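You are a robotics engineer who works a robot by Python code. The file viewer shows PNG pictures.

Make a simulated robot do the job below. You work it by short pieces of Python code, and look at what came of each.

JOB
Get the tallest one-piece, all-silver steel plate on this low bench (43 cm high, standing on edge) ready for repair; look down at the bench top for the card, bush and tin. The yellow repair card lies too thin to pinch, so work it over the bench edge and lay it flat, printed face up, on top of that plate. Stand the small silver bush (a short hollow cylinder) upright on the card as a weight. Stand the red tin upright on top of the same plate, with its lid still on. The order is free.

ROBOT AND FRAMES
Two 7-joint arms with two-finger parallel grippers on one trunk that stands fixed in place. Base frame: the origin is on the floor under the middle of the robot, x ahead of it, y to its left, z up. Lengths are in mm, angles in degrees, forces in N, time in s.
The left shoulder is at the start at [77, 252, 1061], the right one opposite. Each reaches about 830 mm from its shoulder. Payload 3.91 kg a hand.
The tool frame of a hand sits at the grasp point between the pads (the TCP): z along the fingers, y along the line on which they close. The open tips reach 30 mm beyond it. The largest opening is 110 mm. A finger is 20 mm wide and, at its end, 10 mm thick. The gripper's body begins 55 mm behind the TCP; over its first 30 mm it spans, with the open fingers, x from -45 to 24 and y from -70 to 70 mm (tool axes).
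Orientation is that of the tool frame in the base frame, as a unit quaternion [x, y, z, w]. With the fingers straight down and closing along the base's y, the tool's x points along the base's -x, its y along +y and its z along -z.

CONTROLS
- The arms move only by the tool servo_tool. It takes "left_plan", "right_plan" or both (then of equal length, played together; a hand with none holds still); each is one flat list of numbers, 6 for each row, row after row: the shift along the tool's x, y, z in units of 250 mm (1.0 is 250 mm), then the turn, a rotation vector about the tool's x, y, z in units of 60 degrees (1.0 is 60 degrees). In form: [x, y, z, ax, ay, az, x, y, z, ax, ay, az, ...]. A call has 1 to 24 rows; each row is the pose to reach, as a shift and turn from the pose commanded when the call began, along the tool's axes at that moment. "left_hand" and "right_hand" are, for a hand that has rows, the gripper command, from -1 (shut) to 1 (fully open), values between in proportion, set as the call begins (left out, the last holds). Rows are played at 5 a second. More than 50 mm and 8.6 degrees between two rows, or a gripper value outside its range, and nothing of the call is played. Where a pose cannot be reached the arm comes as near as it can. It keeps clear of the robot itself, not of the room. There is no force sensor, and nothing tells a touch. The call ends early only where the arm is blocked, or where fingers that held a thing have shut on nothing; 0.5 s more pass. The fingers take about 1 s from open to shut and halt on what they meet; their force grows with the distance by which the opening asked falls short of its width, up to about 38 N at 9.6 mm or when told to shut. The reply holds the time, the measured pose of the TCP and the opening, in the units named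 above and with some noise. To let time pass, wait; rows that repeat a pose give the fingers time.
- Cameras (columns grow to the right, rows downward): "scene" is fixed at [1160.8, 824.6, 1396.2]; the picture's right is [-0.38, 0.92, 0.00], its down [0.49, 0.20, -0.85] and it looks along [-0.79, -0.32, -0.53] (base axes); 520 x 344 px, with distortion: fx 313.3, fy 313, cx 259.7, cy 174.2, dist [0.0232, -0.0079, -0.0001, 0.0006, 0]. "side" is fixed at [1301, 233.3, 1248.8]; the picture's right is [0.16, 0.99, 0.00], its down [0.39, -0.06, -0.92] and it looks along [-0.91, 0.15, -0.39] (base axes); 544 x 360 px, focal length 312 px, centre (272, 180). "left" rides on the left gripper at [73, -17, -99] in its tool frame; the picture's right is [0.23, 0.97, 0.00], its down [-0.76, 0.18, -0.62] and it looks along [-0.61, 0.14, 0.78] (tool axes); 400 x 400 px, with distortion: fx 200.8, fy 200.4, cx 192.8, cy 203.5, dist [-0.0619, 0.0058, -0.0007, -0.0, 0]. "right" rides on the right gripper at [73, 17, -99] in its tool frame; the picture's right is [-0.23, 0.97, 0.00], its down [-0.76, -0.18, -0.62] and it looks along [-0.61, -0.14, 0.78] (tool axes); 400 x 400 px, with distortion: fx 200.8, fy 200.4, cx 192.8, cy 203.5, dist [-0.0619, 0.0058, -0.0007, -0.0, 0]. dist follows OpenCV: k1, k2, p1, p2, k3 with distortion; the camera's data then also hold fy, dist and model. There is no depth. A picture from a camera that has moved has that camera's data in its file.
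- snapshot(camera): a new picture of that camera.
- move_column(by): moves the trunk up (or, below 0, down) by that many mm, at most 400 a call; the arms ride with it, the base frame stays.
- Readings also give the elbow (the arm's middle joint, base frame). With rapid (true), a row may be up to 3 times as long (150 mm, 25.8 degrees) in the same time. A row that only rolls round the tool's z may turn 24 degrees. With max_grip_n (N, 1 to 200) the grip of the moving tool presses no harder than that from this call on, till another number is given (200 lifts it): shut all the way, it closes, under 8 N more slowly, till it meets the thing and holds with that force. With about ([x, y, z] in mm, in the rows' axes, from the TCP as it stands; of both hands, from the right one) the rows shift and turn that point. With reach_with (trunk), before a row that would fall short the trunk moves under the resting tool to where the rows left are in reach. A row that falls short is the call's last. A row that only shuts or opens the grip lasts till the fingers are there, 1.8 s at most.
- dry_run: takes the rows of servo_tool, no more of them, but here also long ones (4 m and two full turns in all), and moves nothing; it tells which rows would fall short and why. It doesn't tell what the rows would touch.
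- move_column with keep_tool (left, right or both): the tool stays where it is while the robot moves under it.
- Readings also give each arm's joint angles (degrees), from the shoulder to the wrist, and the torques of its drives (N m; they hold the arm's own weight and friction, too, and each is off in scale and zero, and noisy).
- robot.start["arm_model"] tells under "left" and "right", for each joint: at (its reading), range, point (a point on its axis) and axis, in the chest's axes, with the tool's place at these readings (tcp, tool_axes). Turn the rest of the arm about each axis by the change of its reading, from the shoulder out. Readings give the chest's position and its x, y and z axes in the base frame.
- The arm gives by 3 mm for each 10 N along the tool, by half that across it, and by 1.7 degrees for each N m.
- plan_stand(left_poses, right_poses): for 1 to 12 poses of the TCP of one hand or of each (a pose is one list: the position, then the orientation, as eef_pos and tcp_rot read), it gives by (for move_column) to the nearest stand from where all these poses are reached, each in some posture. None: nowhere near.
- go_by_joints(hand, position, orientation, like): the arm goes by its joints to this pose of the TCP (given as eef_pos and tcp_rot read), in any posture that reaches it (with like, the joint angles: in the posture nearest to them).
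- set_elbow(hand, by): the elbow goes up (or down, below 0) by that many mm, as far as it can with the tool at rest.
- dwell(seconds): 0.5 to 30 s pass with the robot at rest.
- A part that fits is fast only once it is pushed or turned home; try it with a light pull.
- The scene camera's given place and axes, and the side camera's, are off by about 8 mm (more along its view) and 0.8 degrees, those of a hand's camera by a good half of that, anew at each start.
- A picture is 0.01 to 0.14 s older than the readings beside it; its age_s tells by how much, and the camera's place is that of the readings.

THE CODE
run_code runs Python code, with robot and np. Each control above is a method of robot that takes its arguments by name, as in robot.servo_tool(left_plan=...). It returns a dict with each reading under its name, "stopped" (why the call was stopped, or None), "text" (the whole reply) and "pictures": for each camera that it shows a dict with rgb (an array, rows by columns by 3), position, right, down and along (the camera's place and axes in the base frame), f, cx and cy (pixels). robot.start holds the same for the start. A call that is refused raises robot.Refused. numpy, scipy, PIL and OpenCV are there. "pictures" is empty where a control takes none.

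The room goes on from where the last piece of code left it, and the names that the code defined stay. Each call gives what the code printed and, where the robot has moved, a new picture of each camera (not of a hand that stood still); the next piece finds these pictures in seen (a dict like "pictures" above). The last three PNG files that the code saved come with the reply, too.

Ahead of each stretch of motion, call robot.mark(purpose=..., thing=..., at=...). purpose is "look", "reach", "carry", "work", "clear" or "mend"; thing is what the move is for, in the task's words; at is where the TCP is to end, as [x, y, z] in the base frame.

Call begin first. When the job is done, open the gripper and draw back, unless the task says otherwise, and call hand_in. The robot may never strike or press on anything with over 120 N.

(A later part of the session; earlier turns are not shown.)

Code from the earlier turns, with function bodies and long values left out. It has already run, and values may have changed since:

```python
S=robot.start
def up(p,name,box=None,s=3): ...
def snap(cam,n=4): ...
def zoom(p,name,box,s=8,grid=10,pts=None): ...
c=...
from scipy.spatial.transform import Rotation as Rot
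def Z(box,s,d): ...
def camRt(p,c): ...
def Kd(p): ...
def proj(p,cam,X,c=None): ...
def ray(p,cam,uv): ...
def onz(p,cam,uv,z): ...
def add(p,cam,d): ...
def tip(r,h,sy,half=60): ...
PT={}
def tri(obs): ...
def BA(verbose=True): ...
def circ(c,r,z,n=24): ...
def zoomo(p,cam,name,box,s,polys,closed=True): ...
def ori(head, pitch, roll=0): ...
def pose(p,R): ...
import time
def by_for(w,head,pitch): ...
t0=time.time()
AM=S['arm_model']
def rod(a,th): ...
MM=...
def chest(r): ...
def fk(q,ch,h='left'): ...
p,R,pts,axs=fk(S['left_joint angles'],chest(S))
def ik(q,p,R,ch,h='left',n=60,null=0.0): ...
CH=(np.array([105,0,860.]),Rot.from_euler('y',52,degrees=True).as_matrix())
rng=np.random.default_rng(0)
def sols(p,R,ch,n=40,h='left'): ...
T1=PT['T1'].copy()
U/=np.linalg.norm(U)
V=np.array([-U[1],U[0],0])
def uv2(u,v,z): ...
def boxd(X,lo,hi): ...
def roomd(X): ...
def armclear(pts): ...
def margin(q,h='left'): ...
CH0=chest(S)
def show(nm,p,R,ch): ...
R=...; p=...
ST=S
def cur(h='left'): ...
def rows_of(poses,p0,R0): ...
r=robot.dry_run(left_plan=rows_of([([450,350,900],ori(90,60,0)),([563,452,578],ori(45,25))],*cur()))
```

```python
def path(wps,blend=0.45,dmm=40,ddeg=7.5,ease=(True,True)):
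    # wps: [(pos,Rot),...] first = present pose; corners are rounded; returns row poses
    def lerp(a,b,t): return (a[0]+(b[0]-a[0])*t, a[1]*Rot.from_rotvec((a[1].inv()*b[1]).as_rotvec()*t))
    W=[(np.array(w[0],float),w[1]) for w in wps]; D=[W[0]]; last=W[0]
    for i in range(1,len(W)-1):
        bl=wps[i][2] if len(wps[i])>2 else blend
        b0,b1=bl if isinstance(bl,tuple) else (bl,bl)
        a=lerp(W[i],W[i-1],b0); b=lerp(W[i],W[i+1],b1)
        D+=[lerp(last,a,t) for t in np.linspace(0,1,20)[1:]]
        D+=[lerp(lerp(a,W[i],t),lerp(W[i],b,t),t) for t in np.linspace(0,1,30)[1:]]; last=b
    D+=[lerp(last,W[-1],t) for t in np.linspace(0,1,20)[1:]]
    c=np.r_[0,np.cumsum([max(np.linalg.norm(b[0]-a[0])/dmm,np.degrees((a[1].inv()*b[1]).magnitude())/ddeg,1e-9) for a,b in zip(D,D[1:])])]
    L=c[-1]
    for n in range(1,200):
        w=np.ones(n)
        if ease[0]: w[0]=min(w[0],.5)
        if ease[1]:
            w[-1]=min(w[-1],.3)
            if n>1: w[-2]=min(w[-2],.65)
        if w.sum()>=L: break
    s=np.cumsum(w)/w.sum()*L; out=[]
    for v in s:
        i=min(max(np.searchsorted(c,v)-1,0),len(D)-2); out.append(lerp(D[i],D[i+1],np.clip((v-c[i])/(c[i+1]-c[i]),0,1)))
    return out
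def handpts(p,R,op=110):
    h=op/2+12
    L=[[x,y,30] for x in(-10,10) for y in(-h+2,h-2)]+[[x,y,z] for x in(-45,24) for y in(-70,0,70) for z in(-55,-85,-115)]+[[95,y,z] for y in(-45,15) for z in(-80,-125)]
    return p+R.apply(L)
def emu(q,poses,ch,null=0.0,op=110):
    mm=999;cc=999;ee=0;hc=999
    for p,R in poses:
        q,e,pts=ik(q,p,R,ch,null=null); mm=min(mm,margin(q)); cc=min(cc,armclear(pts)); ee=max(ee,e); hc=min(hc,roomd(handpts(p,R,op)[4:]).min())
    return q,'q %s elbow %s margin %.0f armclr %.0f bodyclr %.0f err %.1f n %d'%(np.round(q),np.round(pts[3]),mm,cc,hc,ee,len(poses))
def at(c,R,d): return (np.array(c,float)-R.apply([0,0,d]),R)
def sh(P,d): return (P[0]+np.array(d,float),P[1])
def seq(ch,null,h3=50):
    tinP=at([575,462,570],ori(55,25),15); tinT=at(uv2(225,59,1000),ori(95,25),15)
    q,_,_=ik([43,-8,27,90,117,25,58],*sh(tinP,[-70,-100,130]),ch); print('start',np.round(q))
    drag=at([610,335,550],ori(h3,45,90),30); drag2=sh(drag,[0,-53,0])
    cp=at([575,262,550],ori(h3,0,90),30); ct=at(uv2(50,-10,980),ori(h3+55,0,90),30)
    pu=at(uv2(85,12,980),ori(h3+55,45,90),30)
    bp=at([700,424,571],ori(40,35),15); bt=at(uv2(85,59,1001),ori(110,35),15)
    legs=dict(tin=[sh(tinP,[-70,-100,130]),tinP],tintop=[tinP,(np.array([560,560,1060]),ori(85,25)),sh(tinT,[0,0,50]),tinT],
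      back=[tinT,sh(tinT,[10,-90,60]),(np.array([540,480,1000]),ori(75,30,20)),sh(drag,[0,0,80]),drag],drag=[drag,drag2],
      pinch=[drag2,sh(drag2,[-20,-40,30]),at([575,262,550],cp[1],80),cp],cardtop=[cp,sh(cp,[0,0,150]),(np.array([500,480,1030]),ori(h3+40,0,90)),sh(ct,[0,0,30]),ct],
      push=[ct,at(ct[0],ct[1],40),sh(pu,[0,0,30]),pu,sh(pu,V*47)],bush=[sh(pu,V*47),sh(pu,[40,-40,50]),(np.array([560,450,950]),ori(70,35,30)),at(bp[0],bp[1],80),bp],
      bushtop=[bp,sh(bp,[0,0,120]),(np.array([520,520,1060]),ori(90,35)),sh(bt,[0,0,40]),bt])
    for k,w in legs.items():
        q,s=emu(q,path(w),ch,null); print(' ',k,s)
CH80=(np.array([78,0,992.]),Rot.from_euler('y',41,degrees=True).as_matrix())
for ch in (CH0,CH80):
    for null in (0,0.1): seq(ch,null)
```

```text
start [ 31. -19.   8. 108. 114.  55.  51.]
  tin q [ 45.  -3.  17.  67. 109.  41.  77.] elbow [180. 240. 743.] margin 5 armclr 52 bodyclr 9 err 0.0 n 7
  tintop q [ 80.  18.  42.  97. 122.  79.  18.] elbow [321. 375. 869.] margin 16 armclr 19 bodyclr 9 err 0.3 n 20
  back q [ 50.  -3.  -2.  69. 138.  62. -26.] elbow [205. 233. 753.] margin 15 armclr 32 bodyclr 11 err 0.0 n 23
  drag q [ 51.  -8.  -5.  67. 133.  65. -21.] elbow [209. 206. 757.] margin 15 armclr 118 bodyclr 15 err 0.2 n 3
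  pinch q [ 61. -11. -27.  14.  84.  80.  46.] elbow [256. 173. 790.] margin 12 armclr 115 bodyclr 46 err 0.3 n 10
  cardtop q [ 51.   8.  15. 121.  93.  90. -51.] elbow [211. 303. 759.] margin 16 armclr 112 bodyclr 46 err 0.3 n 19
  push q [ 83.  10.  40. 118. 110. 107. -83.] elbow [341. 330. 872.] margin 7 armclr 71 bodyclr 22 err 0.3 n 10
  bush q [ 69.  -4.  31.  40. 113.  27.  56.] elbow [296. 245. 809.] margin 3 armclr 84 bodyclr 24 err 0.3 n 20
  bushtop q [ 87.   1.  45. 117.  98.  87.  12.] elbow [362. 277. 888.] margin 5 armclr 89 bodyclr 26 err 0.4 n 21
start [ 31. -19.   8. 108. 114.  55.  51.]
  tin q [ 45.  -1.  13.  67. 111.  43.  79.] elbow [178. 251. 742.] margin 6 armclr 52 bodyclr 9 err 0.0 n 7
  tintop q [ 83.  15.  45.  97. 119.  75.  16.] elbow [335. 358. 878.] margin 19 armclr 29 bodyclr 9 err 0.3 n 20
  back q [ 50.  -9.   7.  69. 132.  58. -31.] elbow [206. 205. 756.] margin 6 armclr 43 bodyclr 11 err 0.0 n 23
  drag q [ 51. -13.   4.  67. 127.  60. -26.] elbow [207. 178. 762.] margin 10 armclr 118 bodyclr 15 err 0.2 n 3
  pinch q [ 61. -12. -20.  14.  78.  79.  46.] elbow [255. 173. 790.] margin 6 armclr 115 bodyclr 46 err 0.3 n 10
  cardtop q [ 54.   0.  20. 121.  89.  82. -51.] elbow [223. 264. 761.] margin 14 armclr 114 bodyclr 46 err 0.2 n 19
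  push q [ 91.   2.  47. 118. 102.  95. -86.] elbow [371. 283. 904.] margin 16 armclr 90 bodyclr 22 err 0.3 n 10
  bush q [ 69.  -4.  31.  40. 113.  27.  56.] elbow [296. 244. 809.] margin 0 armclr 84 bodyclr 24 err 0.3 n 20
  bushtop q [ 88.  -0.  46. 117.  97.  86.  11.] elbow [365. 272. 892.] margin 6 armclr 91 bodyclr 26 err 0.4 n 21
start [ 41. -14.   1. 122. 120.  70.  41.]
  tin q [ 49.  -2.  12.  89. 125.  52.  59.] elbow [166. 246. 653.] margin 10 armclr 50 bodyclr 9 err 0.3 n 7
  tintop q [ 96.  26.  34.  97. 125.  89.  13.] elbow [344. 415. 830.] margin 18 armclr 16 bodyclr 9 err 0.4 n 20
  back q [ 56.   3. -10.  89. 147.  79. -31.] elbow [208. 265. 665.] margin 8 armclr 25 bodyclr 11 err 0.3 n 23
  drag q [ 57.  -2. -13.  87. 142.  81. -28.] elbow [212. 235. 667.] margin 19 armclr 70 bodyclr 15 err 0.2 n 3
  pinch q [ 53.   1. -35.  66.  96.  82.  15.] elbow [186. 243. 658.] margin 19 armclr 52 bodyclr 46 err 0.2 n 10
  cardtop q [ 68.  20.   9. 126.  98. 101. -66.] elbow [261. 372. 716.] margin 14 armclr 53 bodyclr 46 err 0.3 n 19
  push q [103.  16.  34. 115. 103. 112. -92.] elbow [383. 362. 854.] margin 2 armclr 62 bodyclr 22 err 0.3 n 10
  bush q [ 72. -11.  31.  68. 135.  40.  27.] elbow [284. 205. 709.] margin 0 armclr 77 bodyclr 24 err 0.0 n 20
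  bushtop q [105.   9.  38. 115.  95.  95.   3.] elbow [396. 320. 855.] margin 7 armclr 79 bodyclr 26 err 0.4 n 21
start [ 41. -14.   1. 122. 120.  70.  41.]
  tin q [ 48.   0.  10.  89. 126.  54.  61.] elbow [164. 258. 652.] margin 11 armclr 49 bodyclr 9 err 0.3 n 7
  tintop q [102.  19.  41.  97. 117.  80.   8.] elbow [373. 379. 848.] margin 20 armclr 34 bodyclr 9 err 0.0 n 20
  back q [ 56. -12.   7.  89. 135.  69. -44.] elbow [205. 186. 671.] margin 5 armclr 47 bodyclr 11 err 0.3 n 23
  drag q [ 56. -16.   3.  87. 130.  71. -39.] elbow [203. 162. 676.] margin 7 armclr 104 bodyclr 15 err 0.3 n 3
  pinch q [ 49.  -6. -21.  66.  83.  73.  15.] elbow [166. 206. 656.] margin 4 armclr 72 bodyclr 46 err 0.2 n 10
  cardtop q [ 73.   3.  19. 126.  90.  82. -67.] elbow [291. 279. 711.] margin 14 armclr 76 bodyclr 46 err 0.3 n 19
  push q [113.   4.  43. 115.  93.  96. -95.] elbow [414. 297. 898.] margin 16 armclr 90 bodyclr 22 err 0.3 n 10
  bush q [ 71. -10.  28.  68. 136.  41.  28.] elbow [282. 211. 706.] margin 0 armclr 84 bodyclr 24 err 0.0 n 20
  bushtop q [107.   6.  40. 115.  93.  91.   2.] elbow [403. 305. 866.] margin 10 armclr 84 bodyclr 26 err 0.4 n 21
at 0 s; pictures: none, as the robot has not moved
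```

```python
CH50=(np.array([72,0,1022.]),Rot.from_euler('y',38,degrees=True).as_matrix())
qs,e,_=ik(S['left_joint angles'],np.array([277,404,1127.]),ori(0,90,180),CH50); print(qs,e)
tinP=at([575,462,570],ori(60,25),15)
for off in ([-55,-95,110],[-40,-70,140]):
    pre=sh(tinP,off)
    qe,e,pts=ik([40,0,0,105,125,65,60],*pre,CH50); print(pre[0],qe,e,pts[3])
    for t in np.linspace(0,1,11):
        p,R,pts,_=fk(qs+(qe-qs)*t,CH50); R=Rot.from_matrix(R)
        a=np.array([277,404,1127.]); d=pre[0]-a; s=np.clip((p-a)@d/(d@d),0,1)
        print(round(t,1),p,'dev',round(np.linalg.norm(p-a-s*d)),'hand',round(roomd(handpts(p,R)).min()),'arm',round(armclear(pts)))
```

```text
[  63.8  118.5   17.9  115.8  -42.6  113.9 -145.8] 0.026205332517787883
[513.2 355.2 686.3] [ 40.3  -6.3  -3.  109.3 118.4  75.3  57. ] 0.07263761230330348 [130.7 213.8 680.5]
0.0 [ 277.  404. 1127.] dev 0 hand 140 arm 214
0.1 [ 275.8  366.8 1100.1] dev 37 hand 151 arm 147
0.2 [ 268.4  342.3 1101.7] dev 63 hand 132 arm 75
0.3 [ 265.4  343.9 1119.5] dev 61 hand 107 arm 13
0.4 [ 275.5  374.8 1134.3] dev 30 hand 87 arm -24
0.5 [ 302.7  426.4 1126.6] dev 33 hand 47 arm -17
0.6 [ 345.3  480.8 1083.1] dev 92 hand 19 arm 19
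0.7 [ 396.2  515.6 1001.9] dev 135 hand 34 arm 71
0.8 [446.2 511.3 893.8] dev 140 hand 64 arm 127
0.9 [486.8 457.3 780. ] dev 95 hand 108 arm 111
1.0 [513.2 355.2 686.4] dev 0 hand 115 arm 121
[528.2 380.2 716.3] [ 44.5  -4.1  -0.5 110.7 122.7  77.1  51.5] 0.21721802835909254 [155.  228.2 683.3]
0.0 [ 277.  404. 1127.] dev 0 hand 140 arm 214
0.1 [ 272.9  365.7 1102.8] dev 41 hand 153 arm 150
0.2 [ 262.5  341.4 1107.4] dev 66 hand 139 arm 79
0.3 [ 256.1  344.4 1128.3] dev 63 hand 116 arm 19
0.4 [ 263.   377.8 1146.4] dev 36 hand 96 arm -15
0.5 [ 288.1  432.8 1142.1] dev 34 hand 56 arm -20
0.6 [ 330.8  491.1 1102.4] dev 95 hand 14 arm 13
0.7 [ 385.1  530.2 1024.9] dev 139 hand 29 arm 61
0.8 [442.  530.1 920.2] dev 143 hand 49 arm 119
0.9 [491.9 479.6 809. ] dev 96 hand 99 arm 114
1.0 [528.2 380.2 716.5] dev 0 hand 145 arm 118
at 0 s; pictures: none, as the robot has not moved
```

```python
def selfd(X,ch):
    L=(X-ch[0])@ch[1]
    return np.minimum(boxd(L,[-120,-185,-330],[130,185,90]),boxd(L,[-100,-175,90],[130,175,420]))
def jpath(qs,qe,ch,n=13,pr=False):
    a=fk(qs,ch)[0]; b=fk(qe,ch)[0]; d=b-a; c=999;dv=0;sc=999;Ln=0;last=a
    for t in np.linspace(0,1,n):
        p,R,pts,_=fk(qs+(qe-qs)*t,ch); R=Rot.from_matrix(R); s=np.clip((p-a)@d/(d@d),0,1); H=handpts(p,R)
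        c1=min(roomd(H).min(),armclear(pts)); s1=min(selfd(H,ch).min(),selfd(pts[3:6],ch).min()-55,boxd(H,[260,-10,1120],[410,140,1450]).min())
        c=min(c,c1); dv=max(dv,np.linalg.norm(p-a-s*d)); sc=min(sc,s1); Ln+=np.linalg.norm(p-last); last=p
        if pr: print(round(t,2),p,round(c1),round(s1))
    return c,dv,sc,Ln
res=[]
for i in range(500):
    hd=rng.uniform(20,75); pt=rng.uniform(10,40); 
    pos=np.array([rng.uniform(400,560),rng.uniform(180,380),rng.uniform(640,800)])
    q0=np.array([40,0,0,105,125,65,60.])+rng.uniform(-.3,1.5)*np.array([5,25,-35,0,20,20,25])
    qe,e,pts=ik(q0,pos,ori(hd,pt),CH50)
    if e>1 or margin(qe)<12: continue
    res.append((jpath(qs,qe,CH50),np.round(pos),round(hd),round(pt),np.round(qe)))
res.sort(key=lambda r:-r[0][0])
for r in res[:20]: print(np.round(r[0]),*r[1:])
```

```text
[  4. 140.  79. 807.] [422. 326. 660.] 35 31 [ 24.  32. -25. 131. 146.  83.  72.]
[  4. 132.  84. 771.] [448. 223. 695.] 20 25 [ 42.  35. -50. 131. 142.  88.  74.]
[  3. 113.  92. 716.] [409. 312. 675.] 39 20 [ 40.  44. -52. 129. 136. 101.  91.]
[  3. 114.  76. 735.] [469. 375. 735.] 38 14 [ 26.  27. -14. 129. 135.  73.  66.]
[  3. 101.  89. 694.] [435. 379. 730.] 44 11 [ 41.  51. -45. 131. 138. 102.  91.]
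[  3. 134.  84. 783.] [518. 295. 771.] 30 22 [ 45.  26. -27. 130. 148.  88.  56.]
[  2. 102.  91. 687.] [445. 319. 718.] 45 18 [ 37.  31. -37. 128. 131.  98.  76.]
[  2. 141.  68. 785.] [415. 251. 663.] 35 39 [ 24.  10. -24. 132. 140.  86.  54.]
[  2. 120.  59. 680.] [450. 203. 744.] 43 36 [ 37.  -5. -29. 129. 124.  99.  46.]
[  1. 121.  91. 730.] [487. 192. 747.] 20 15 [ 57.  32. -60. 128. 138.  95.  75.]
[  1. 140.  83. 800.] [442. 306. 668.] 30 27 [ 39.  44. -44. 129. 148.  88.  84.]
[  1. 117.  67. 709.] [501. 199. 786.] 22 14 [ 35.   3. -27. 131. 129.  69.  41.]
[ -0.  92.  84. 646.] [439. 254. 736.] 38 17 [ 32.  18. -36. 131. 121.  90.  64.]
[ -0. 144.  84. 803.] [436. 261. 652.] 26 30 [ 36.  36. -44. 128. 144.  86.  78.]
[ -1. 143.  96. 751.] [502. 194. 791.] 31 37 [ 49.  -4. -26. 129. 138. 101.  34.]
[ -1.  87.  86. 602.] [461. 216. 779.] 41 14 [ 38.   6. -37. 128. 113.  91.  54.]
[ -1. 140.  11. 802.] [449. 376. 709.] 40 24 [ 22.  -3.   5. 131. 142.  59.  35.]
[ -2. 151.  69. 835.] [503. 379. 749.] 24 13 [ 25.  14.   2. 128. 152.  49.  41.]
[ -2.  82.  91. 571.] [438. 332. 788.] 61 14 [ 37.   7. -21. 130. 110.  96.  55.]
[ -2. 132.  77. 763.] [444. 309. 695.] 45 34 [ 29.   8. -16. 130. 138.  88.  52.]
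at 0 s; pictures: none, as the robot has not moved
```

```python
qs0=np.array(S['left_joint angles']); res=[]
for i in range(700):
    hd=rng.uniform(30,80); pt=rng.uniform(5,40); 
    pos=np.array([rng.uniform(440,600),rng.uniform(200,420),rng.uniform(780,1080)])
    q0=np.array([70,0,20,125,110,80,20.])+rng.uniform(-1,1)*np.array([20,15,25,0,20,20,25])
    qe,e,pts=ik(q0,pos,ori(hd,pt),CH0)
    if e>1 or margin(qe)<10: continue
    res.append((jpath(qs0,qe,CH0),np.round(pos),round(hd),round(pt),np.round(qe)))
res.sort(key=lambda r:-min(r[0][0],r[0][2]+30))
for r in res[:20]: print(np.round(r[0]),*r[1:])
print()
for r in [r for r in res if r[1][2]<930][:12]: print(np.round(r[0]),*r[1:])
```

```text
[ 21. 134.  46. 767.] [508. 344. 881.] 32 12 [ 33.  -6.   2. 134. 143.  60.  21.]
[ 20. 137.  89. 752.] [532. 326. 961.] 34 17 [ 51.  -9.  -1. 134. 141.  80.  10.]
[ 19. 136.  47. 776.] [513. 359. 893.] 30 6 [ 32.  -4.   5. 133. 147.  53.  20.]
[ 19. 114.  45. 694.] [469. 380. 866.] 52 19 [ 35. -12.   4. 133. 126.  70.  27.]
[ 19. 141.   6. 789.] [481. 361. 828.] 35 17 [ 26. -10.   7. 133. 144.  55.  21.]
[ 18.  92.  72. 598.] [497. 278. 962.] 42 7 [ 43. -12. -15. 134. 115.  74.  25.]
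[ 18. 152.  88. 802.] [536. 351. 902.] 34 18 [ 44.  -5.   3. 130. 147.  73.  16.]
[ 17.  97.  56. 483.] [ 453.  296. 1053.] 61 14 [ 65. -13. -18. 133. 100. 101.  12.]
[ 16. 147.  92. 775.] [544. 343. 926.] 38 20 [ 50. -10.   2. 128. 139.  77.  14.]
[ 16. 127.  96. 689.] [ 526.  381. 1014.] 51 18 [ 64.  -7.   2. 128. 128.  90.  12.]
[ 16. 101.  54. 586.] [ 479.  345. 1064.] 54 19 [ 71.  -9.  -6. 134. 116. 103.   5.]
[ 16. 175.  94. 842.] [539. 409. 912.] 38 25 [ 51.  -2.  11. 127. 152.  82.  11.]
[ 16. 153.  87. 795.] [563. 406. 976.] 38 7 [ 53.   4.   5. 126. 146.  69.  20.]
[ 15. 153.  94. 792.] [ 577.  342. 1019.] 33 12 [ 62.  -5.   1. 126. 144.  80.  10.]
[ 15. 112.  88. 680.] [537. 342. 972.] 45 8 [ 51. -13.  -1. 128. 123.  69.  20.]
[ 15.  91.  73. 432.] [ 441.  319. 1064.] 73 13 [ 69. -10. -16. 128.  91. 104.  14.]
[ 14.  96.  98. 571.] [ 480.  414. 1044.] 71 15 [ 68.  -9.   3. 126. 107.  91.  15.]
[ 14. 104.  74. 666.] [529. 293. 918.] 40 9 [ 41.  -9. -11. 127. 122.  69.  31.]
[ 13. 159. 103. 756.] [530. 418. 959.] 53 30 [ 64.  -6.  11. 124. 134.  95.  12.]
[ 13. 165. 100. 797.] [549. 365. 938.] 41 30 [ 60. -11.   8. 125. 140.  90.   8.]

[ 21. 134.  46. 767.] [508. 344. 881.] 32 12 [ 33.  -6.   2. 134. 143.  60.  21.]
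[ 19. 136.  47. 776.] [513. 359. 893.] 30 6 [ 32.  -4.   5. 133. 147.  53.  20.]
[ 19. 114.  45. 694.] [469. 380. 866.] 52 19 [ 35. -12.   4. 133. 126.  70.  27.]
[ 19. 141.   6. 789.] [481. 361. 828.] 35 17 [ 26. -10.   7. 133. 144.  55.  21.]
[ 18. 152.  88. 802.] [536. 351. 902.] 34 18 [ 44.  -5.   3. 130. 147.  73.  16.]
[ 16. 147.  92. 775.] [544. 343. 926.] 38 20 [ 50. -10.   2. 128. 139.  77.  14.]
[ 16. 175.  94. 842.] [539. 409. 912.] 38 25 [ 51.  -2.  11. 127. 152.  82.  11.]
[ 14. 104.  74. 666.] [529. 293. 918.] 40 9 [ 41.  -9. -11. 127. 122.  69.  31.]
[ 12. 113.  -2. 701.] [489. 294. 838.] 35 12 [ 25. -12.  -7. 131. 126.  54.  32.]
[ 12. 144.  91. 772.] [551. 317. 905.] 35 19 [ 46.  -8.  -3. 127. 138.  74.  20.]
[ 12. 138.  45. 777.] [525. 361. 871.] 33 7 [ 32.  -5.   4. 128. 140.  50.  26.]
[ 11. 136.  71. 752.] [549. 273. 882.] 33 16 [ 41. -10.  -9. 125. 132.  67.  26.]
at 0 s; pictures: none, as the robot has not moved
```

```python
from scipy.optimize import minimize
pre=sh(tinP,[-55,-95,120])
qe,e,pts=ik([45,3,-8,105,130,75,60],*pre,CH50); print(qe,pts[3])
def cost(qm,qs,qe,ch,pr=False):
    a=jpath(qs,qm,ch,9,pr); b=jpath(qm,qe,ch,9,pr)
    if pr: print(a,b)
    jl=np.linalg.norm(qm-qs)+np.linalg.norm(qe-qm)
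    return a[3]+b[3]+2*jl+10*max(0,75-min(a[0],b[0]))+10*max(0,60-min(a[2],b[2]))+20*max(0,10-margin(qm))
s=minimize(cost,(qs+qe)/2+np.array([15,0,0,20,0,0,0]),args=(qs,qe,CH50),method='Powell',options=dict(maxfev=1500))
print(s.x,s.fun); cost(s.x,qs,qe,CH50,True); qvia=s.x
```

```text
[ 41.5   0.8  -8.7 110.6 122.8  82.9  59.4] [137.8 252.2 679.3]
[ 43.5  65.1 -13.6 134.   36.5 105.  -46.9] 1856.408176766214
0.0 [ 277.  404. 1127.] 140 159
0.12 [ 270.2  380.8 1087.7] 131 135
0.25 [ 257.2  357.1 1061.8] 123 110
0.38 [ 241.8  336.9 1048.9] 88 90
0.5 [ 228.1  323.2 1047. ] 48 75
0.62 [ 219.3  317.7 1052.2] 22 68
0.75 [ 217.8  320.8 1059.9] 22 70
0.88 [ 224.6  331.1 1065. ] 34 82
1.0 [ 239.4  345.9 1063. ] 49 96
0.0 [ 239.4  345.9 1063. ] 49 96
0.12 [ 278.6  375.  1060.9] 63 121
0.25 [ 319.5  406.6 1043.4] 75 155
0.38 [ 360.5  435.  1009.4] 67 185
0.5 [400.  454.3 960. ] 92 209
0.62 [436.2 459.1 898.3] 79 178
0.75 [467.8 445.3 829.4] 102 148
0.88 [493.7 410.7 759.7] 116 119
1.0 [513.2 355.2 696.3] 113 94
(np.float64(22.40526465583612), np.float64(36.281605439355), np.float64(67.80395417578846), np.float64(185.8998146045489)) (np.float64(48.50761065779071), np.float64(124.33948015011755), np.float64(93.8793569757699), np.float64(547.1595694760197))
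at 0 s; pictures: none, as the robot has not moved
```

```python
def cem(qs,qe,ch,it=9,N=120):
    mu=(qs+qe)/2; sd=np.array([45,35,45,18,50,25,40.]); best=None
    for k in range(it):
        Q=np.clip(mu+sd*rng.standard_normal((N,7)),MM['left']['rng'][:,0]+5,MM['left']['rng'][:,1]-5)
        c=np.array([cost(q,qs,qe,ch) for q in Q]); i=np.argsort(c)[:12]
        mu=Q[i].mean(0); sd=Q[i].std(0)*1.1+1
        if best is None or c[i[0]]<best[0]: best=(c[i[0]],Q[i[0]])
    return best
b=cem(qs,qe,CH50); print(b); cost(b[1],qs,qe,CH50,True); qvia=b[1]
```

```text
(np.float64(1836.5363912597995), array([ 35.5,  58.2, -29.9, 135.1,  58.7, 103.7, -45.3]))
0.0 [ 277.  404. 1127.] 140 159
0.12 [ 268.   376.6 1078.6] 133 130
0.25 [ 251.6  349.7 1051.5] 113 103
0.38 [ 236.3  330.  1043.3] 60 84
0.5 [ 229.4  321.7 1046.9] 20 76
0.62 [ 235.   325.6 1052.6] 20 80
0.75 [ 253.5  338.6 1050.1] 38 94
0.88 [ 281.3  354.5 1031.1] 59 103
1.0 [311.6 365.2 991.8] 89 113
0.0 [311.6 365.2 991.8] 89 113
0.12 [344.4 382.2 973.5] 86 137
0.25 [375.5 398.7 948.8] 99 161
0.38 [404.6 412.4 917.2] 128 190
0.5 [431.4 420.7 879.2] 117 187
0.62 [455.7 420.9 835.8] 117 160
0.75 [477.4 411.  789.1] 123 135
0.88 [496.6 389.4 741.6] 115 112
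1.0 [513.2 355.2 696.3] 113 94
(np.float64(19.92162683588225), np.float64(90.280371051217), np.float64(75.97299134360708), np.float64(255.1245319945108)) (np.float64(85.73880871294766), np.float64(69.64437944352122), np.float64(93.87935697576975), np.float64(393.46769915411437))
at 0 s; pictures: none, as the robot has not moved
```

```python
pre=sh(tinP,[-55,-95,150])
qe,e,pts=ik([45,3,-8,105,130,75,60],*pre,CH0); print(qe,pts[3])
b=cem(qs0,qe,CH0,it=10,N=150); print(b); cost(b[1],qs0,qe,CH0,True); qvia=b[1]
```

```text
[ 36.6   1.   -8.7 105.6 122.6  80.7  63.1] [131.4 252.8 731.2]
(np.float64(1691.6520526669156), array([ 27.3,  51. , -37.2, 133.9,  61.3, 103.4, -13.4]))
0.0 [ 277.2  405.  1177.6] 184 160
0.12 [ 267.   378.9 1122.6] 158 134
0.25 [ 249.4  351.7 1091.4] 138 104
0.38 [ 234.   331.7 1080.8] 82 84
0.5 [ 228.6  323.7 1081.8] 33 71
0.62 [ 237.   327.9 1082.4] 32 73
0.75 [ 258.   339.4 1071.1] 60 89
0.88 [ 285.9  349.7 1040.1] 90 118
1.0 [312.1 348.8 988.2] 125 121
0.0 [312.1 348.8 988.2] 125 121
0.12 [345.9 361.  970.3] 131 147
0.25 [377.8 374.  948.1] 148 176
0.38 [407.4 386.1 921. ] 136 171
0.5 [434.2 394.9 888.7] 125 161
0.62 [458.1 398.2 851.7] 127 136
0.75 [479.2 393.8 811. ] 140 113
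0.88 [497.5 379.9 768.5] 160 92
1.0 [513.1 355.2 726.3] 155 76
(np.float64(32.19701791840458), np.float64(84.69452894491475), np.float64(71.35693757995685), np.float64(280.7705656024944)) (np.float64(125.32215534209382), np.float64(56.37150786918614), np.float64(76.36377440472401), np.float64(355.77037525283606))
at 0 s; pictures: none, as the robot has not moved
```

```python
def cost(qm,qs,qe,ch,pr=False):
    a=jpath(qs,qm,ch,9,pr); b=jpath(qm,qe,ch,9,pr)
    if pr: print(np.round(a),np.round(b))
    jl=np.linalg.norm(qm-qs)+np.linalg.norm(qe-qm)
    return a[3]+b[3]+1.5*jl+30*max(0,75-min(a[0],b[0]))+30*max(0,50-min(a[2],b[2]))+20*max(0,8-margin(qm))
def cem(qs,qe,ch,mu,it=9,N=100):
    sd=np.array([25,20,25,12,35,20,35.]); best=None
    for k in range(it):
        Q=np.clip(mu+sd*rng.standard_normal((N,7)),MM['left']['rng'][:,0]+5,MM['left']['rng'][:,1]-5)
        c=np.array([cost(q,qs,qe,ch) for q in Q]); i=np.argsort(c)[:12]
        mu=Q[i].mean(0); sd=Q[i].std(0)*1.1+1
        if best is None or c[i[0]]<best[0]: best=(c[i[0]],Q[i[0]])
    return best
B=[]
for mu in ([85,25,0,130,60,100,-20],[20,100,-45,125,30,100,-80]):
    b=cem(qs0,qe,CH0,np.array(mu,float)); print(b); cost(b[1],qs0,qe,CH0,True); B.append(b)
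```

```text
(np.float64(1891.3120517528532), array([ 28.9,  89.1, -26.7, 139. ,  40.8, 110. , -25.7]))
0.0 [ 277.2  405.  1177.6] 184 160
0.12 [ 263.7  383.1 1133.3] 164 139
0.25 [ 243.6  360.9 1104. ] 162 110
0.38 [ 222.5  341.4 1089.7] 157 87
0.5 [ 205.6  326.7 1088. ] 119 72
0.62 [ 196.9  318.7 1094.5] 80 64
0.75 [ 198.5  317.7 1103.5] 56 63
0.88 [ 210.4  323.2 1109. ] 56 70
1.0 [ 230.3  333.5 1105.5] 56 88
0.0 [ 230.3  333.5 1105.5] 56 88
0.12 [ 274.3  357.3 1098.4] 56 120
0.25 [ 317.6  387.7 1081.2] 67 152
0.38 [ 358.9  419.7 1049.9] 83 185
0.5 [ 397.3  446.  1002.6] 102 206
0.62 [432.2 458.8 940.7] 76 201
0.75 [463.4 450.9 868.6] 95 156
0.88 [490.5 417.  794. ] 133 112
1.0 [513.1 355.2 726.3] 155 76
[ 56.  38.  63. 207.] [ 56. 130.  76. 565.]
(np.float64(1904.7271999580878), array([ 23.8,  89.7, -20. , 139. ,  43.5, 110. , -93.4]))
0.0 [ 277.2  405.  1177.6] 184 160
0.12 [ 263.6  381.1 1134.4] 160 137
0.25 [ 243.3  357.9 1106.6] 159 107
0.38 [ 222.2  338.1 1094. ] 147 83
0.5 [ 205.7  323.9 1094. ] 124 69
0.62 [ 197.9  316.8 1102. ] 85 66
0.75 [ 200.8  317.1 1112. ] 60 73
0.88 [ 214.3  324.3 1117.8] 56 82
1.0 [ 235.7  336.7 1113.9] 56 94
0.0 [ 235.7  336.7 1113.9] 56 94
0.12 [ 276.9  365.4 1105.3] 56 119
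0.25 [ 317.1  400.1 1085.5] 68 152
0.38 [ 355.3  434.9 1050.7] 60 188
0.5 [ 391.2  461.9 1000.1] 59 221
0.62 [424.9 473.2 935.6] 87 201
0.75 [456.7 461.7 862.8] 94 155
0.88 [486.3 422.7 789.8] 128 111
1.0 [513.1 355.2 726.3] 155 76
[ 56.  44.  66. 211.] [ 56. 136.  76. 576.]
at 0 s; pictures: none, as the robot has not moved
```

```python
def rep(r):
    global ST
    if 'left_eef_pos' in r: ST=r
    p,R=cur(); z=R.apply([0,0,1])
    print('stop:',r['stopped'],'| t',r.get('clock'),'tcp',p,'head %.1f pitch %.1f'%(np.degrees(np.arctan2(z[1],z[0])),-np.degrees(np.arcsin(z[2]))),'open',r['left_opening'],'q',r['left_joint angles'],'elbow',r['left_elbow'],'chest',r['chest position'],'tq',r['left_joint torques'])
    return r
tinP=at([575,462,570],ori(62,24),18)
pre=sh(tinP,[-52,-95,130])
qe,e,pts=ik(qe,*pre,CH0); qvia=np.array([28.9,89.1,-26.7,138.5,40.8,109,-45.])
print(qe,np.round(jpath(qs0,qvia,CH0,21)),np.round(jpath(qvia,qe,CH0,21)))
assert jpath(qvia,qe,CH0,21)[0]>50
p,R,_,_=fk(qvia,CH0)
robot.mark(purpose='reach',thing='red tin',at=tinP[0].tolist())
r=rep(robot.go_by_joints(hand='left',position=p.tolist(),orientation=Rot.from_matrix(R).as_quat().tolist(),like=qvia.tolist()))
qn=np.array(r['left_joint angles']); c=jpath(qn,qe,chest(r),21); print(np.round(c))
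if r['stopped'] is None and c[0]>45:
    r=rep(robot.go_by_joints(hand='left',position=pre[0].tolist(),orientation=pre[1].as_quat().tolist(),like=qe.tolist()))
    CMD=pre
print(r['text'])
```

```text
[ 37.    0.2  -9.1 100.9 119.5  80.   68. ] [ 52.  39.  60. 208.] [ 52. 136.  76. 584.]
Traceback (most recent call last):
  File "code18", line 15, in <module>
    r=rep(robot.go_by_joints(hand='left',position=p.tolist(),orientation=Rot.from_matrix(R).as_quat().tolist(),like=qvia.tolist()))
          ~~~~~~~~~~~~~~~~~~^^^^^^^^^^^^^^^^^^^^^^^^^^^^^^^^^^^^^^^^^^^^^^^^^^^^^^^^^^^^^^^^^^^^^^^^^^^^^^^^^^^^^^^^^^^^^^^^^^^^^^
Refused: it found no way there; nothing moved
at 0 s; pictures: scene, side
```

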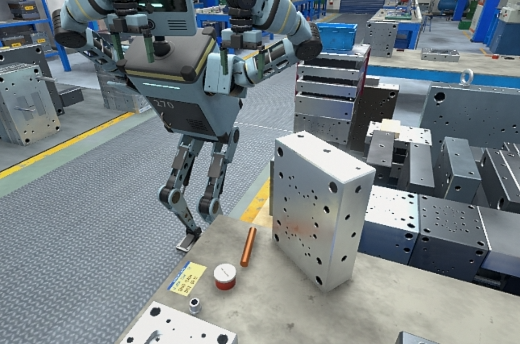

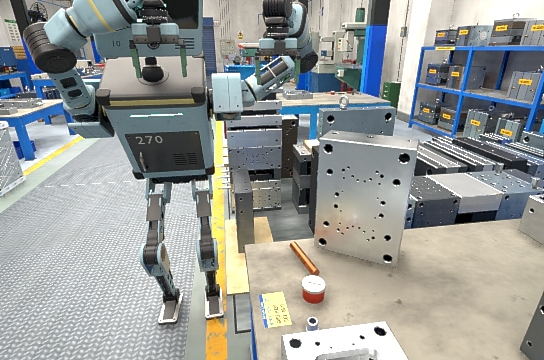

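```python
def dry(poses,P=None):
    P=P or cur()
    if len(poses)>24: poses=[poses[i] for i in np.unique(np.round(np.linspace(0,len(poses)-1,24)).astype(int))]
    return robot.dry_run(left_plan=rows_of(poses,*P))['text']
def trace(q,poses,ch,null=0.05):
    for p,R in poses:
        q,e,pts=ik(q,p,R,ch,null=null); print(np.round(p),np.round(q),np.round(pts[3]),round(armclear(pts)),round(roomd(handpts(p,R)).min()),round(e,1))
P=cur()
cands={
 'direct':[P,pre],
 'a':[P,([450,330,1050],ori(0,50,110)),pre],
 'b':[P,([450,300,1050],ori(0,45,-130)),pre],
 'c':[P,([430,280,1030],ori(0,60,-140)),pre],
 'd':[P,([400,300,1000],ori(120,90,0)),pre],
 'e':[P,([500,330,1080],ori(0,40,-150)),([540,330,880],ori(30,30,-70)),pre],
}
for k,w in cands.items():
    ps=path(w); print(k,len(ps),dry(ps))
    for nl in (0,0.1): print('   ',emu(qs0,ps,CH0,nl)[1])
```

```text
direct 19 left hand would fall short: row 12, 13, 14, 15, 16, 17, 18, 19 (row 12: joint 2, 7 at its end (1 is at the shoulder); short by 11.0 mm and 3.0 degrees; another posture of the arm reaches the last pose; with reach_with the robot looks for a place from which the rows are in reach)
    q [ -54.  143.   25.  120. -153.   98. -172.] elbow [ 353.  440. 1051.] margin 0 armclr 67 bodyclr 139 err 201.4 n 19
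    q [ -54.  142.   25.  120. -154.   98. -171.] elbow [ 349.  446. 1050.] margin 1 armclr 61 bodyclr 139 err 209.3 n 19
a 33 left hand would fall short: row 10, 11, 12, 13, 14, 15, 16, 17, 18, 19, 20, 21, 22, 23, 24 (row 10: joint 4 at its end (1 is at the shoulder); short by 8.0 mm and 4.0 degrees; another posture of the arm reaches the last pose; with reach_with the robot looks for a place from which the rows are in reach)
    q [ -66.  147.   49.  101. -147.  105.  151.] elbow [362. 414. 999.] margin 0 armclr 62 bodyclr 139 err 26.5 n 33
    q [ -64.  146.   48.  103. -146.  104.  151.] elbow [ 362.  417. 1008.] margin 0 armclr 63 bodyclr 139 err 26.5 n 33
b 23 left hand would fall short: row 17, 18, 19, 20, 21, 22, 23 (row 17: joint 2, 7 at its end (1 is at the shoulder); short by 14.0 mm and 5.0 degrees; another posture of the arm reaches the last pose; with reach_with the robot looks for a place from which the rows are in reach)
    q [ -54.  143.   23.  121. -154.   98. -169.] elbow [ 351.  442. 1053.] margin 3 armclr 66 bodyclr 139 err 216.9 n 23
    q [ -54.  143.   23.  121. -154.   98. -169.] elbow [ 352.  442. 1053.] margin 3 armclr 66 bodyclr 139 err 216.8 n 23
c 22 left hand would fall short: row 15, 16, 17, 18, 19, 20, 21, 22 (row 15: joint 2, 7 at its end (1 is at the shoulder); short by 6.0 mm and 2.0 degrees; another posture of the arm reaches the last pose; with reach_with the robot looks for a place from which the rows are in reach)
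    q [ -54.  146.   24.  119. -151.   97. -171.] elbow [ 361.  428. 1054.] margin 1 armclr 80 bodyclr 139 err 192.0 n 22
    q [ -54.  144.   25.  120. -153.   98. -172.] elbow [ 354.  439. 1051.] margin 0 armclr 68 bodyclr 139 err 199.6 n 22
d 21 left hand would fall short: row 9, 10, 11, 12, 13, 14, 15, 16, 17, 18, 19, 20, 21 (row 9: joint 6, 7 at its end (1 is at the shoulder); short by 24.0 mm and 6.0 degrees; another posture of the arm reaches the last pose; with reach_with the robot looks for a place from which the rows are in reach)
    q [ -54.  145.   25.  119. -152.   98. -171.] elbow [ 358.  432. 1052.] margin 0 armclr 44 bodyclr 139 err 192.4 n 21
    q [ -55.  136.   26.  123. -160.   98. -171.] elbow [ 328.  472. 1047.] margin 0 armclr 38 bodyclr 139 err 243.1 n 21
e 26 left hand would fall short: row 19, 20, 21, 22, 23, 24 (row 19: joint 2, 7 at its end (1 is at the shoulder); short by 20.0 mm and 8.0 degrees; another posture of the arm reaches the last pose; with reach_with the robot looks for a place from which the rows are in reach)
    q [ -53.  145.   23.  120. -153.   97. -168.] elbow [ 357.  434. 1054.] margin 2 armclr 74 bodyclr 139 err 211.8 n 26
    q [ -53.  145.   22.  120. -153.   97. -168.] elbow [ 357.  434. 1055.] margin 2 armclr 75 bodyclr 139 err 211.8 n 26
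at 0 s; pictures: scene, side
```

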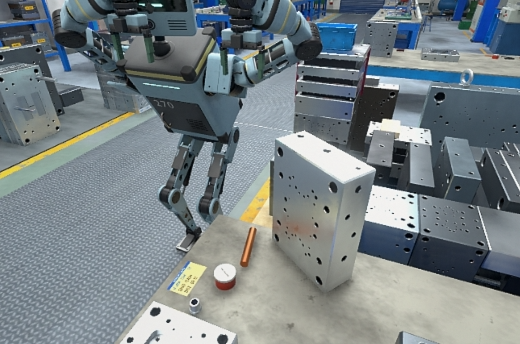

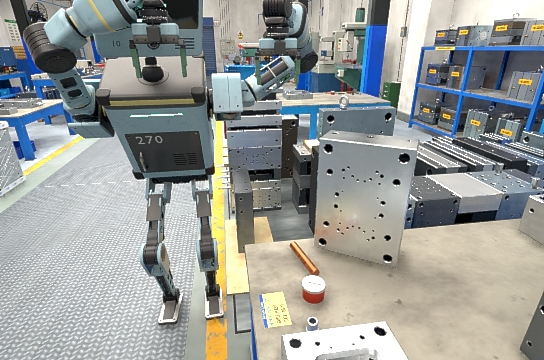

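```python
def armself(q,ch):
    p,R,pts,_=fk(q,ch); H=handpts(p,Rot.from_matrix(R)); s=np.linspace(0,1,6)[:,None]
    UA=pts[1]+(pts[3]-pts[1])*s; FA=pts[3]+(pts[4]-pts[3])*s
    return min(np.linalg.norm(H[:,None]-UA,axis=2).min()-80,np.linalg.norm(H[:,None]-FA,axis=2).min()-60)
res=[]
for i in range(900):
    hd=rng.uniform(10,80); pt=rng.uniform(5,45); ro=rng.uniform(-30,60)
    pos=np.array([rng.uniform(470,680),rng.uniform(280,500),rng.uniform(1020,1220)])
    q0=np.array([95,10,20,110,120,90,10.])+rng.uniform(-1,1)*np.array([30,25,45,0,20,20,25])
    q1,e,pts=ik(q0,pos,ori(hd,pt,ro),CH0)
    if e>1 or margin(q1)<10: continue
    res.append((jpath(qs0,q1,CH0),np.round(pos),round(hd),round(pt),round(ro),np.round(q1),np.round(pts[3])))
good=[r for r in res if r[0][0]>60 and r[0][2]>50 and r[0][1]<170]
good.sort(key=lambda r:r[0][3]+np.linalg.norm(r[1]-pre[0]))
for r in good[:12]:
    print(np.round(r[0]),*r[1:],round(min(armself(qs0+(r[5]-qs0)*t,CH0) for t in np.linspace(0,1,11))))
    print('     ',emu(r[5],path([(r[1],ori(*r[2:5])),pre]),CH0,0.05)[1])
```

```text
at 0 s; pictures: none, as the robot has not moved
```

```python
print(len(res))
res.sort(key=lambda r:-r[0][0])
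for r in res[:12]:
    print(np.round(r[0]),*r[1:],round(min(armself(qs0+(r[5]-qs0)*t,CH0) for t in np.linspace(0,1,11))))
r=res[0]
for t in np.linspace(0,1,11):
    p,R,pts,_=fk(qs0+(r[5]-qs0)*t,CH0); print(np.round(p),np.round(pts[3]),np.round(pts[5]),round(armclear(pts)))
print([round(armself(qs0+(qvia-qs0)*t,CH0)) for t in np.linspace(0,1,11)])
```

```text
288
[ 19. 174.  91. 777.] [ 495.  496. 1048.] 51 11 13 [ 67.  -1.  21. 131. 144.  81. -15.] [291. 256. 805.] 34
[ 19. 157.  91. 747.] [ 498.  453. 1033.] 49 14 -1 [ 65.  -6.  16. 134. 139.  84.   0.] [282. 227. 798.] 28
[ 19. 176.  96. 815.] [ 530.  409. 1042.] 34 20 7 [ 71.  -5.  15. 132. 152.  94. -14.] [305. 231. 818.] 24
[ 16. 181.  93. 829.] [ 547.  444. 1055.] 39 11 3 [ 69.  -1.  16. 128. 152.  82.  -5.] [299. 252. 811.] 36
[ 16. 166.  95. 820.] [ 562.  373. 1036.] 31 14 40 [ 66.  -2.   6. 129. 152.  86. -36.] [285. 243. 800.] 34
[ 16. 142.  98. 680.] [ 480.  440. 1077.] 54 19 18 [ 74.   3.   7. 133. 134. 104. -17.] [321. 274. 834.] 11
[ 16. 102.  78. 618.] [ 501.  338. 1042.] 52 19 54 [ 68.  -5.  -8. 131. 122. 104. -42.] [296. 218. 811.] 12
[ 16. 182.  95. 783.] [ 502.  496. 1088.] 48 13 26 [ 73.  10.  16. 130. 151.  94. -24.] [311. 319. 832.] 26
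[ 16. 103.  72. 579.] [ 470.  394. 1080.] 62 14 -5 [ 72.  -9.   1. 132. 112.  94.   9.] [311. 198. 829.] 17
[ 15. 126.  93. 701.] [ 537.  376. 1097.] 45 6 8 [ 71.  -5.   1. 129. 132.  85.  -2.] [309. 226. 822.] 30
[ 15.  91.  87. 577.] [ 497.  355. 1065.] 60 14 -4 [ 70. -12.  -4. 128. 110.  92.  15.] [297. 180. 820.] 22
[ 15. 187.  98. 843.] [ 559.  421. 1056.] 35 19 45 [ 74.  -1.  14. 126. 153.  92. -48.] [319. 250. 831.] 31
[ 277.  405. 1178.] [  41.  541. 1223.] [ 277.  405. 1368.] 247
[ 253.  358. 1165.] [  63.  569. 1165.] [ 284.  437. 1335.] 194
[ 216.  331. 1181.] [  89.  583. 1103.] [ 293.  460. 1299.] 133
[ 179.  339. 1212.] [ 118.  583. 1041.] [ 305.  473. 1261.] 73
[ 153.  382. 1238.] [149. 568. 983.] [ 318.  477. 1224.] 27
[ 151.  451. 1245.] [181. 541. 929.] [ 332.  471. 1189.] 19
[ 181.  525. 1225.] [211. 500. 882.] [ 345.  458. 1157.] 24
[ 242.  580. 1180.] [239. 450. 846.] [ 358.  438. 1130.] 42
[ 325.  597. 1124.] [262. 390. 820.] [ 369.  413. 1108.] 77
[ 417.  567. 1073.] [279. 325. 805.] [ 377.  383. 1092.] 118
[ 498.  495. 1044.] [289. 257. 803.] [ 382.  350. 1082.] 157
[54, 68, 63, 35, 3, -15, -20, -3, 26, 41, 42]
at 0 s; pictures: none, as the robot has not moved
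```

```python
def fkb(Q,ch):
    m=MM['left']; n=len(Q); R=np.repeat(ch[1][None],n,0); t=np.repeat(ch[0][None],n,0); pts=[]
    for i in range(7):
        pts.append(R@m['pt'][i]+t)
        Ri=Rot.from_rotvec(np.radians(Q[:,i]-m['at'][i])[:,None]*m['ax'][i]).as_matrix()
        t=t+np.einsum('nij,nj->ni',R,m['pt'][i]-Ri@m['pt'][i]); R=R@Ri
    return R@m['tcp']+t,R@m['R'],np.stack(pts,1)
HL=handpts(np.zeros(3),Rot.identity())
def evalb(Q,ch):
    p,R,pts=fkb(Q,ch); n=len(Q); H=p[:,None]+np.einsum('nij,kj->nki',R,HL); s=np.linspace(0,1,6)[None,:,None]
    UA=pts[:,1:2]+(pts[:,3:4]-pts[:,1:2])*s; FA=pts[:,3:4]+(pts[:,5:6]-pts[:,3:4])*s
    A=np.concatenate([UA,FA,pts[:,4:5]],1)
    c=np.minimum(roomd(H.reshape(-1,3)).reshape(n,-1).min(1),roomd(A.reshape(-1,3)).reshape(n,-1).min(1)-55)
    sc=np.minimum.reduce([selfd(H,ch).min(1),selfd(FA,ch).min(1)-55,boxd(H,[260,-10,1120],[410,140,1450]).min(1),np.linalg.norm(H[:,:,None]-UA[:,None],axis=3).min((1,2))-80,np.linalg.norm(H[:,:,None]-FA[:,None,:4],axis=3).min((1,2))-45])
    return p,c,sc
def costb(QM,qs,qe,ch,n=11,full=False):
    N=len(QM); t=np.linspace(0,1,n)[None,:,None]
    Q=np.concatenate([qs+(QM[:,None]-qs)*t,QM[:,None]+(qe-QM[:,None])*t],1)
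    p,c,sc=evalb(Q.reshape(-1,7),ch); p=p.reshape(N,-1,3); c=c.reshape(N,-1); sc=sc.reshape(N,-1)
    Ln=np.linalg.norm(np.diff(p,axis=1),axis=2).sum(1); jl=np.linalg.norm(QM-qs,axis=1)+np.linalg.norm(QM-qe,axis=1)
    if full: return p[0],c[0],sc[0],Ln,jl
    return Ln+1.5*jl+30*np.maximum(0,60-c.min(1))+30*np.maximum(0,50-sc[:,3:].min(1))
lo,hi=MM['left']['rng'].T; B=[]
for trial in range(8):
    mu=np.array([rng.uniform(0,130),rng.uniform(10,100),rng.uniform(-60,70),120,40,80,-40.]); sd=np.array([25,20,25,15,40,30,50.])
    for k in range(16):
        Q=np.clip(mu+sd*rng.standard_normal((250,7)),lo+10,hi-10); c=costb(Q,qs0,qe,CH0); i=np.argsort(c)[:25]; mu=Q[i].mean(0); sd=Q[i].std(0)*1.15+.5
    B.append((c[i[0]],Q[i[0]])); print(round(c[i[0]]),np.round(Q[i[0]]))
qvia=min(B,key=lambda b:b[0])[1]
p,c,sc,Ln,jl=costb(qvia[None],qs0,qe,CH0,full=True); print(np.c_[p,c,sc],Ln,jl)
```

```text
2191 [145.  51. -26.  95.  -4.  19. -89.]
2276 [  3.  80.  23. 134. -39.  -1. -83.]
2281 [  3.  79.  23. 134. -45.   9. -41.]
2025 [150.  55. -65.  89.  14.  17. -89.]
2282 [  4.  79.  22. 134. -42.  -3. -60.]
2272 [  6.  79.  21. 134. -38.   6. -62.]
2279 [  3.  80.  23. 134. -39.   6. -44.]
2269 [  1.  80.  23. 134. -33.  -1. -64.]
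[[ 277.2  405.  1177.6  183.8   -4.9]
 [ 293.6  394.8 1180.1  176.5   15.1]
 [ 313.1  382.7 1197.1  194.3   36.4]
 [ 333.3  372.1 1226.4  162.7   52.3]
 [ 353.2  364.1 1264.5  126.4   65. ]
 [ 373.1  357.4 1307.5   92.1   79. ]
 [ 393.7  348.8 1352.7   66.6   93.6]
 [ 415.1  334.5 1398.3   60.4  102.8]
 [ 436.2  311.4 1442.9   76.6   94.5]
 [ 455.   278.3 1484.9  106.1   79.1]
 [ 469.7  236.8 1522.8  145.4   78.8]
 [ 469.7  236.8 1522.8  145.4   78.8]
 [ 488.6  192.  1477.   115.7   50.8]
 [ 501.3  169.2 1436.    85.1   51.9]
 [ 516.4  168.6 1397.6   66.1   81.7]
 [ 539.5  187.6 1354.1   70.9   73.8]
 [ 570.4  220.9 1296.1   94.2   89.5]
 [ 602.5  261.4 1215.4  118.7  110.3]
 [ 624.4  301.4 1108.8  148.1   99.9]
 [ 623.1  333.3  980.3  177.4   84.8]
 [ 588.2  351.5  841.2  157.9   73.2]
 [ 515.3  352.5  707.3  131.8   67.1]] [1373.1] [434.6]
at 0 s; pictures: none, as the robot has not moved
```

```python
qtin,e,_=ik(qe,*tinP,CH0); print(qtin)
def cost2(X,qs,ch,n=11,full=False):
    QM=X[:,:7];QE=X[:,7:]; N=len(X); t=np.linspace(0,1,n)[None,:,None]
    Q=np.concatenate([qs+(QM[:,None]-qs)*t,QM[:,None]+(QE-QM)[:,None]*t,QE[:,None]+(qe-QE)[:,None]*t[:,::2]],1)
    p,c,sc=evalb(Q.reshape(-1,7),ch); p=p.reshape(N,-1,3); c=c.reshape(N,-1); sc=sc.reshape(N,-1)
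    Ln=np.linalg.norm(np.diff(p,axis=1),axis=2).sum(1); jl=np.linalg.norm(QM-qs,axis=1)+np.linalg.norm(QM-QE,axis=1)+1.3*np.linalg.norm(QE-qe,axis=1)
    if full: return p[0],c[0],sc[0],Ln,jl
    return Ln+1.5*jl+30*np.maximum(0,65-c.min(1))+30*np.maximum(0,50-sc[:,4:].min(1))
B=[]
for trial in range(5):
    mu=np.r_[rng.uniform(-20,30),rng.uniform(80,125),rng.uniform(-20,30),130,rng.uniform(-40,40),30,-60., 30,10,-15,130,120,80,50]; sd=np.r_[20,15,20,8,30,25,40.,10,10,10,6,10,10,10]
    for k in range(25):
        X=np.clip(mu+sd*rng.standard_normal((250,14)),np.r_[lo,lo]+8,np.r_[hi,hi]-8); c=cost2(X,qs0,CH0); i=np.argsort(c)[:25]; mu=X[i].mean(0); sd=X[i].std(0)*1.1+.4
    B.append((c[i[0]],X[i[0]])); print(round(c[i[0]]),np.round(X[i[0]]))
X=min(B,key=lambda b:b[0])[1]
p,c,sc,Ln,jl=cost2(X[None],qs0,CH0,full=True); print(np.c_[p,c,sc],Ln,jl)
```

```text
[ 47.5   7.8  -5.1  62.8 119.8  60.4  91.1]
2104 [  3.  81.  31. 136. -21.  25. -63.  12.  20. -16. 136.  62.  40.  33.]
1731 [ -1.  72.  53. 136. -21.  40. -88.  18.  41. -25. 136.  85.  63.   9.]
2049 [ 10. 122. -34. 136.  49.  38.   6.   9.  40. -43. 135.  92.  60.  44.]
2052 [ 20. 117. -35. 136.  50.  37.  11.  16.  37. -42. 136.  91.  63.  31.]
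2027 [ 13. 120. -34. 136.  60.  37. -19.  11.  40. -41. 136.  89.  67.  36.]
[[ 277.2  405.  1177.6  183.8   -4.9]
 [ 299.6  376.4 1153.1  167.1   12.3]
 [ 315.1  347.2 1132.8  170.5   30.3]
 [ 325.4  319.2 1117.9  171.    42.3]
 [ 331.9  294.1 1108.5  144.5   51. ]
 [ 336.4  273.5 1104.4  121.6   61.3]
 [ 340.2  258.5 1104.7   99.8   60.7]
 [ 344.4  249.8 1108.1   80.7   62.1]
 [ 349.5  248.  1113.    63.    72.4]
 [ 355.6  253.1 1117.9   54.7   82.8]
 [ 362.3  264.7 1121.4   58.    77.2]
 [ 362.3  264.7 1121.4   58.    77.2]
 [ 351.3  263.3 1110.8   54.    61.6]
 [ 342.7  265.1 1105.5   53.    60.9]
 [ 338.   271.2 1102.7   53.2   79.6]
 [ 338.4  281.3 1099.3   64.1   95. ]
 [ 344.   294.3 1091.8   79.3   94.5]
 [ 354.6  307.9 1077.7   98.4  102.5]
 [ 368.9  318.9 1055.   116.1  107.1]
 [ 385.2  323.8 1023.2  131.5  104.4]
 [ 401.   319.3  983.2  154.8  102.8]
 [ 413.6  302.8  937.   176.1  102.2]
 [ 413.6  302.8  937.   176.1  102.2]
 [ 445.   339.5  904.2  175.7   93. ]
 [ 470.   368.2  863.4  155.8   82.7]
 [ 489.3  383.1  814.9  151.8   74.5]
 [ 504.1  379.1  761.3  135.5   69.1]
 [ 515.3  352.5  707.3  131.8   67.1]] [748.3] [415.4]
at 0 s; pictures: none, as the robot has not moved
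```

```python
mu=X.copy(); sd=np.full(14,7.)
for k in range(25):
    Xs=np.clip(mu+sd*rng.standard_normal((250,14)),np.r_[lo,lo]+7,np.r_[hi,hi]-7); c=cost2(Xs,qs0,CH0)+0.8*np.linalg.norm(Xs[:,7:]-qe,axis=1); i=np.argsort(c)[:25]; mu=Xs[i].mean(0); sd=Xs[i].std(0)*1.1+.4
X2=Xs[i[0]]; print(np.round(X2))
p,c,sc,Ln,jl=cost2(X2[None],qs0,CH0,full=True); print(np.c_[p,c,sc],Ln,jl)
p,R,_,_=fk(X2[7:],CH0); trace(X2[7:],path([(p,Rot.from_matrix(R)),pre]),CH0)
```

```text
[  -0.   72.   54.  137.  -20.   42. -102.   20.   32.  -26.  137.   75.   61.   45.]
[[ 277.2  405.  1177.6  183.8   -4.9]
 [ 298.4  376.2 1153.2  167.5    9.9]
 [ 312.7  346.8 1133.1  171.4   25.7]
 [ 321.7  318.6 1118.3  171.    41.6]
 [ 326.8  293.3 1109.1  144.5   52.7]
 [ 329.8  272.4 1105.2  121.6   62.1]
 [ 332.   256.9 1105.8  100.6   57.1]
 [ 334.7  247.5 1109.6   82.3   56.6]
 [ 338.3  244.7 1115.1   65.    64.7]
 [ 343.   248.4 1120.9   57.    80.8]
 [ 348.6  258.3 1125.5   60.4   78.6]
 [ 348.6  258.3 1125.5   60.4   78.6]
 [ 339.1  260.4 1115.7   57.1   54.7]
 [ 331.6  264.4 1110.2   56.9   55.2]
 [ 327.4  271.2 1106.7   56.8   78.2]
 [ 327.2  280.7 1102.7   69.2   90.2]
 [ 331.5  291.9 1095.6   87.2   88. ]
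 [ 340.2  302.8 1083.2  108.8   95.8]
 [ 352.6  310.5 1064.3  127.    99.5]
 [ 367.8  311.8 1038.8  156.3  101.4]
 [ 384.   303.6 1007.7  180.    95.9]
 [ 399.   283.5  973.   200.2   90.2]
 [ 399.   283.5  973.   200.2   90.2]
 [ 437.   319.7  932.9  177.9   84.8]
 [ 467.5  350.1  884.9  166.8   79.8]
 [ 490.4  369.   829.3  149.7   75.1]
 [ 506.1  371.1  768.7  136.    70.9]
 [ 515.3  352.5  707.3  131.8   67.1]] [746.6] [417.1]
[404. 287. 961.] [ 20.  30. -26. 135.  75.  62.  46.] [ 42. 406. 767.] 216 200 0.0
[414. 293. 938.] [ 21.  26. -26. 132.  77.  65.  49.] [ 45. 383. 755.] 207 200 0.0
[424. 299. 915.] [ 22.  21. -26. 128.  79.  68.  51.] [ 48. 361. 746.] 195 193 0.0
[435. 305. 892.] [ 23.  18. -25. 125.  81.  70.  53.] [ 53. 340. 739.] 187 189 0.0
[445. 311. 869.] [ 24.  14. -24. 122.  85.  72.  56.] [ 59. 320. 734.] 180 185 0.0
[455. 317. 845.] [ 26.  10. -22. 119.  88.  73.  58.] [ 66. 301. 731.] 175 183 0.0
[465. 323. 822.] [ 27.   7. -20. 116.  92.  74.  60.] [ 74. 284. 728.] 170 182 0.0
[475. 329. 799.] [ 28.   4. -18. 113.  97.  75.  61.] [ 83. 269. 727.] 166 183 0.0
[485. 335. 776.] [ 30.   2. -15. 110. 101.  76.  63.] [ 93. 255. 727.] 163 178 0.0
[495. 341. 753.] [ 32.  -0. -12. 107. 106.  76.  64.] [105. 243. 728.] 161 165 0.0
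[506. 347. 729.] [ 34.  -2.  -9. 104. 112.  76.  65.] [118. 234. 730.] 159 152 0.0
[512. 351. 714.] [ 36.  -3.  -7. 102. 115.  76.  66.] [127. 229. 731.] 157 143 0.0
[515. 352. 707.] [ 36.  -4.  -5. 101. 117.  76.  66.] [131. 226. 732.] 156 136 0.3
at 0 s; pictures: none, as the robot has not moved
```

```python
def gj(q):
    p,R,_,_=fk(q,chest(ST)); R=Rot.from_matrix(R)
    r=rep(robot.go_by_joints(hand='left',position=p.tolist(),orientation=R.as_quat().tolist(),like=[float(v) for v in q]))
    global CMD; CMD=(p,R); return r
def qn(): return np.array(ST['left_joint angles'])
def grip(mm): return float(np.clip(mm/55-1,-1,1))
def run(poses,op=None,**kw):
    global CMD
    a=dict(left_plan=rows_of(poses,*CMD),**kw)
    if op is not None: a['left_hand']=grip(op)
    r=rep(robot.servo_tool(**a)); p,R=cur()
    print('   err',p-poses[-1][0],np.round(np.degrees((poses[-1][1].inv()*R).as_rotvec()),2).tolist())
    if r['stopped'] or 'short' in r['text']: print(r['text']); CMD=(p,R)
    else: CMD=poses[-1]
    return r
robot.mark(purpose='reach',thing='red tin',at=tinP[0].tolist())
r=gj(X2[:7])
c=jpath(qn(),X2[7:],chest(r),21); print(np.round(c))
if r['stopped'] is None and c[0]>42:
    r=gj(X2[7:])
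    ps=path([CMD,pre]); d=dry(ps,CMD); print(d); print(emu(qn(),ps,chest(ST),0.05)[1])
    if r['stopped'] is None and 'row' not in d.split(':')[-1] and np.abs(qn()-X2[7:]).max()<15:
        r=run(ps,100)
```

```text
stop: None | t 2.7 tcp [ 348.3  258.9 1125.7] head -72.9 pitch -3.6 open 110.0 q [69.5, 116.8, -38.8, 137.2, 34.5, 47.4, -158.6] elbow [16.0, 557.3, 1182.8] chest [60.0, -0.4, 1071.6] tq [2.59, 7.67, 7.11, -1.59, 0.7, 0.21, -0.03]
[ 43.  39.  41. 197.]
Traceback (most recent call last):
  File "code25", line 21, in <module>
    r=gj(X2[7:])
  File "code25", line 4, in gj
    r=rep(robot.go_by_joints(hand='left',position=p.tolist(),orientation=R.as_quat().tolist(),like=[float(v) for v in q]))
          ~~~~~~~~~~~~~~~~~~^^^^^^^^^^^^^^^^^^^^^^^^^^^^^^^^^^^^^^^^^^^^^^^^^^^^^^^^^^^^^^^^^^^^^^^^^^^^^^^^^^^^^^^^^^^^^
Refused: it found no way there; nothing moved
at 3 s; pictures: scene, left, side
```

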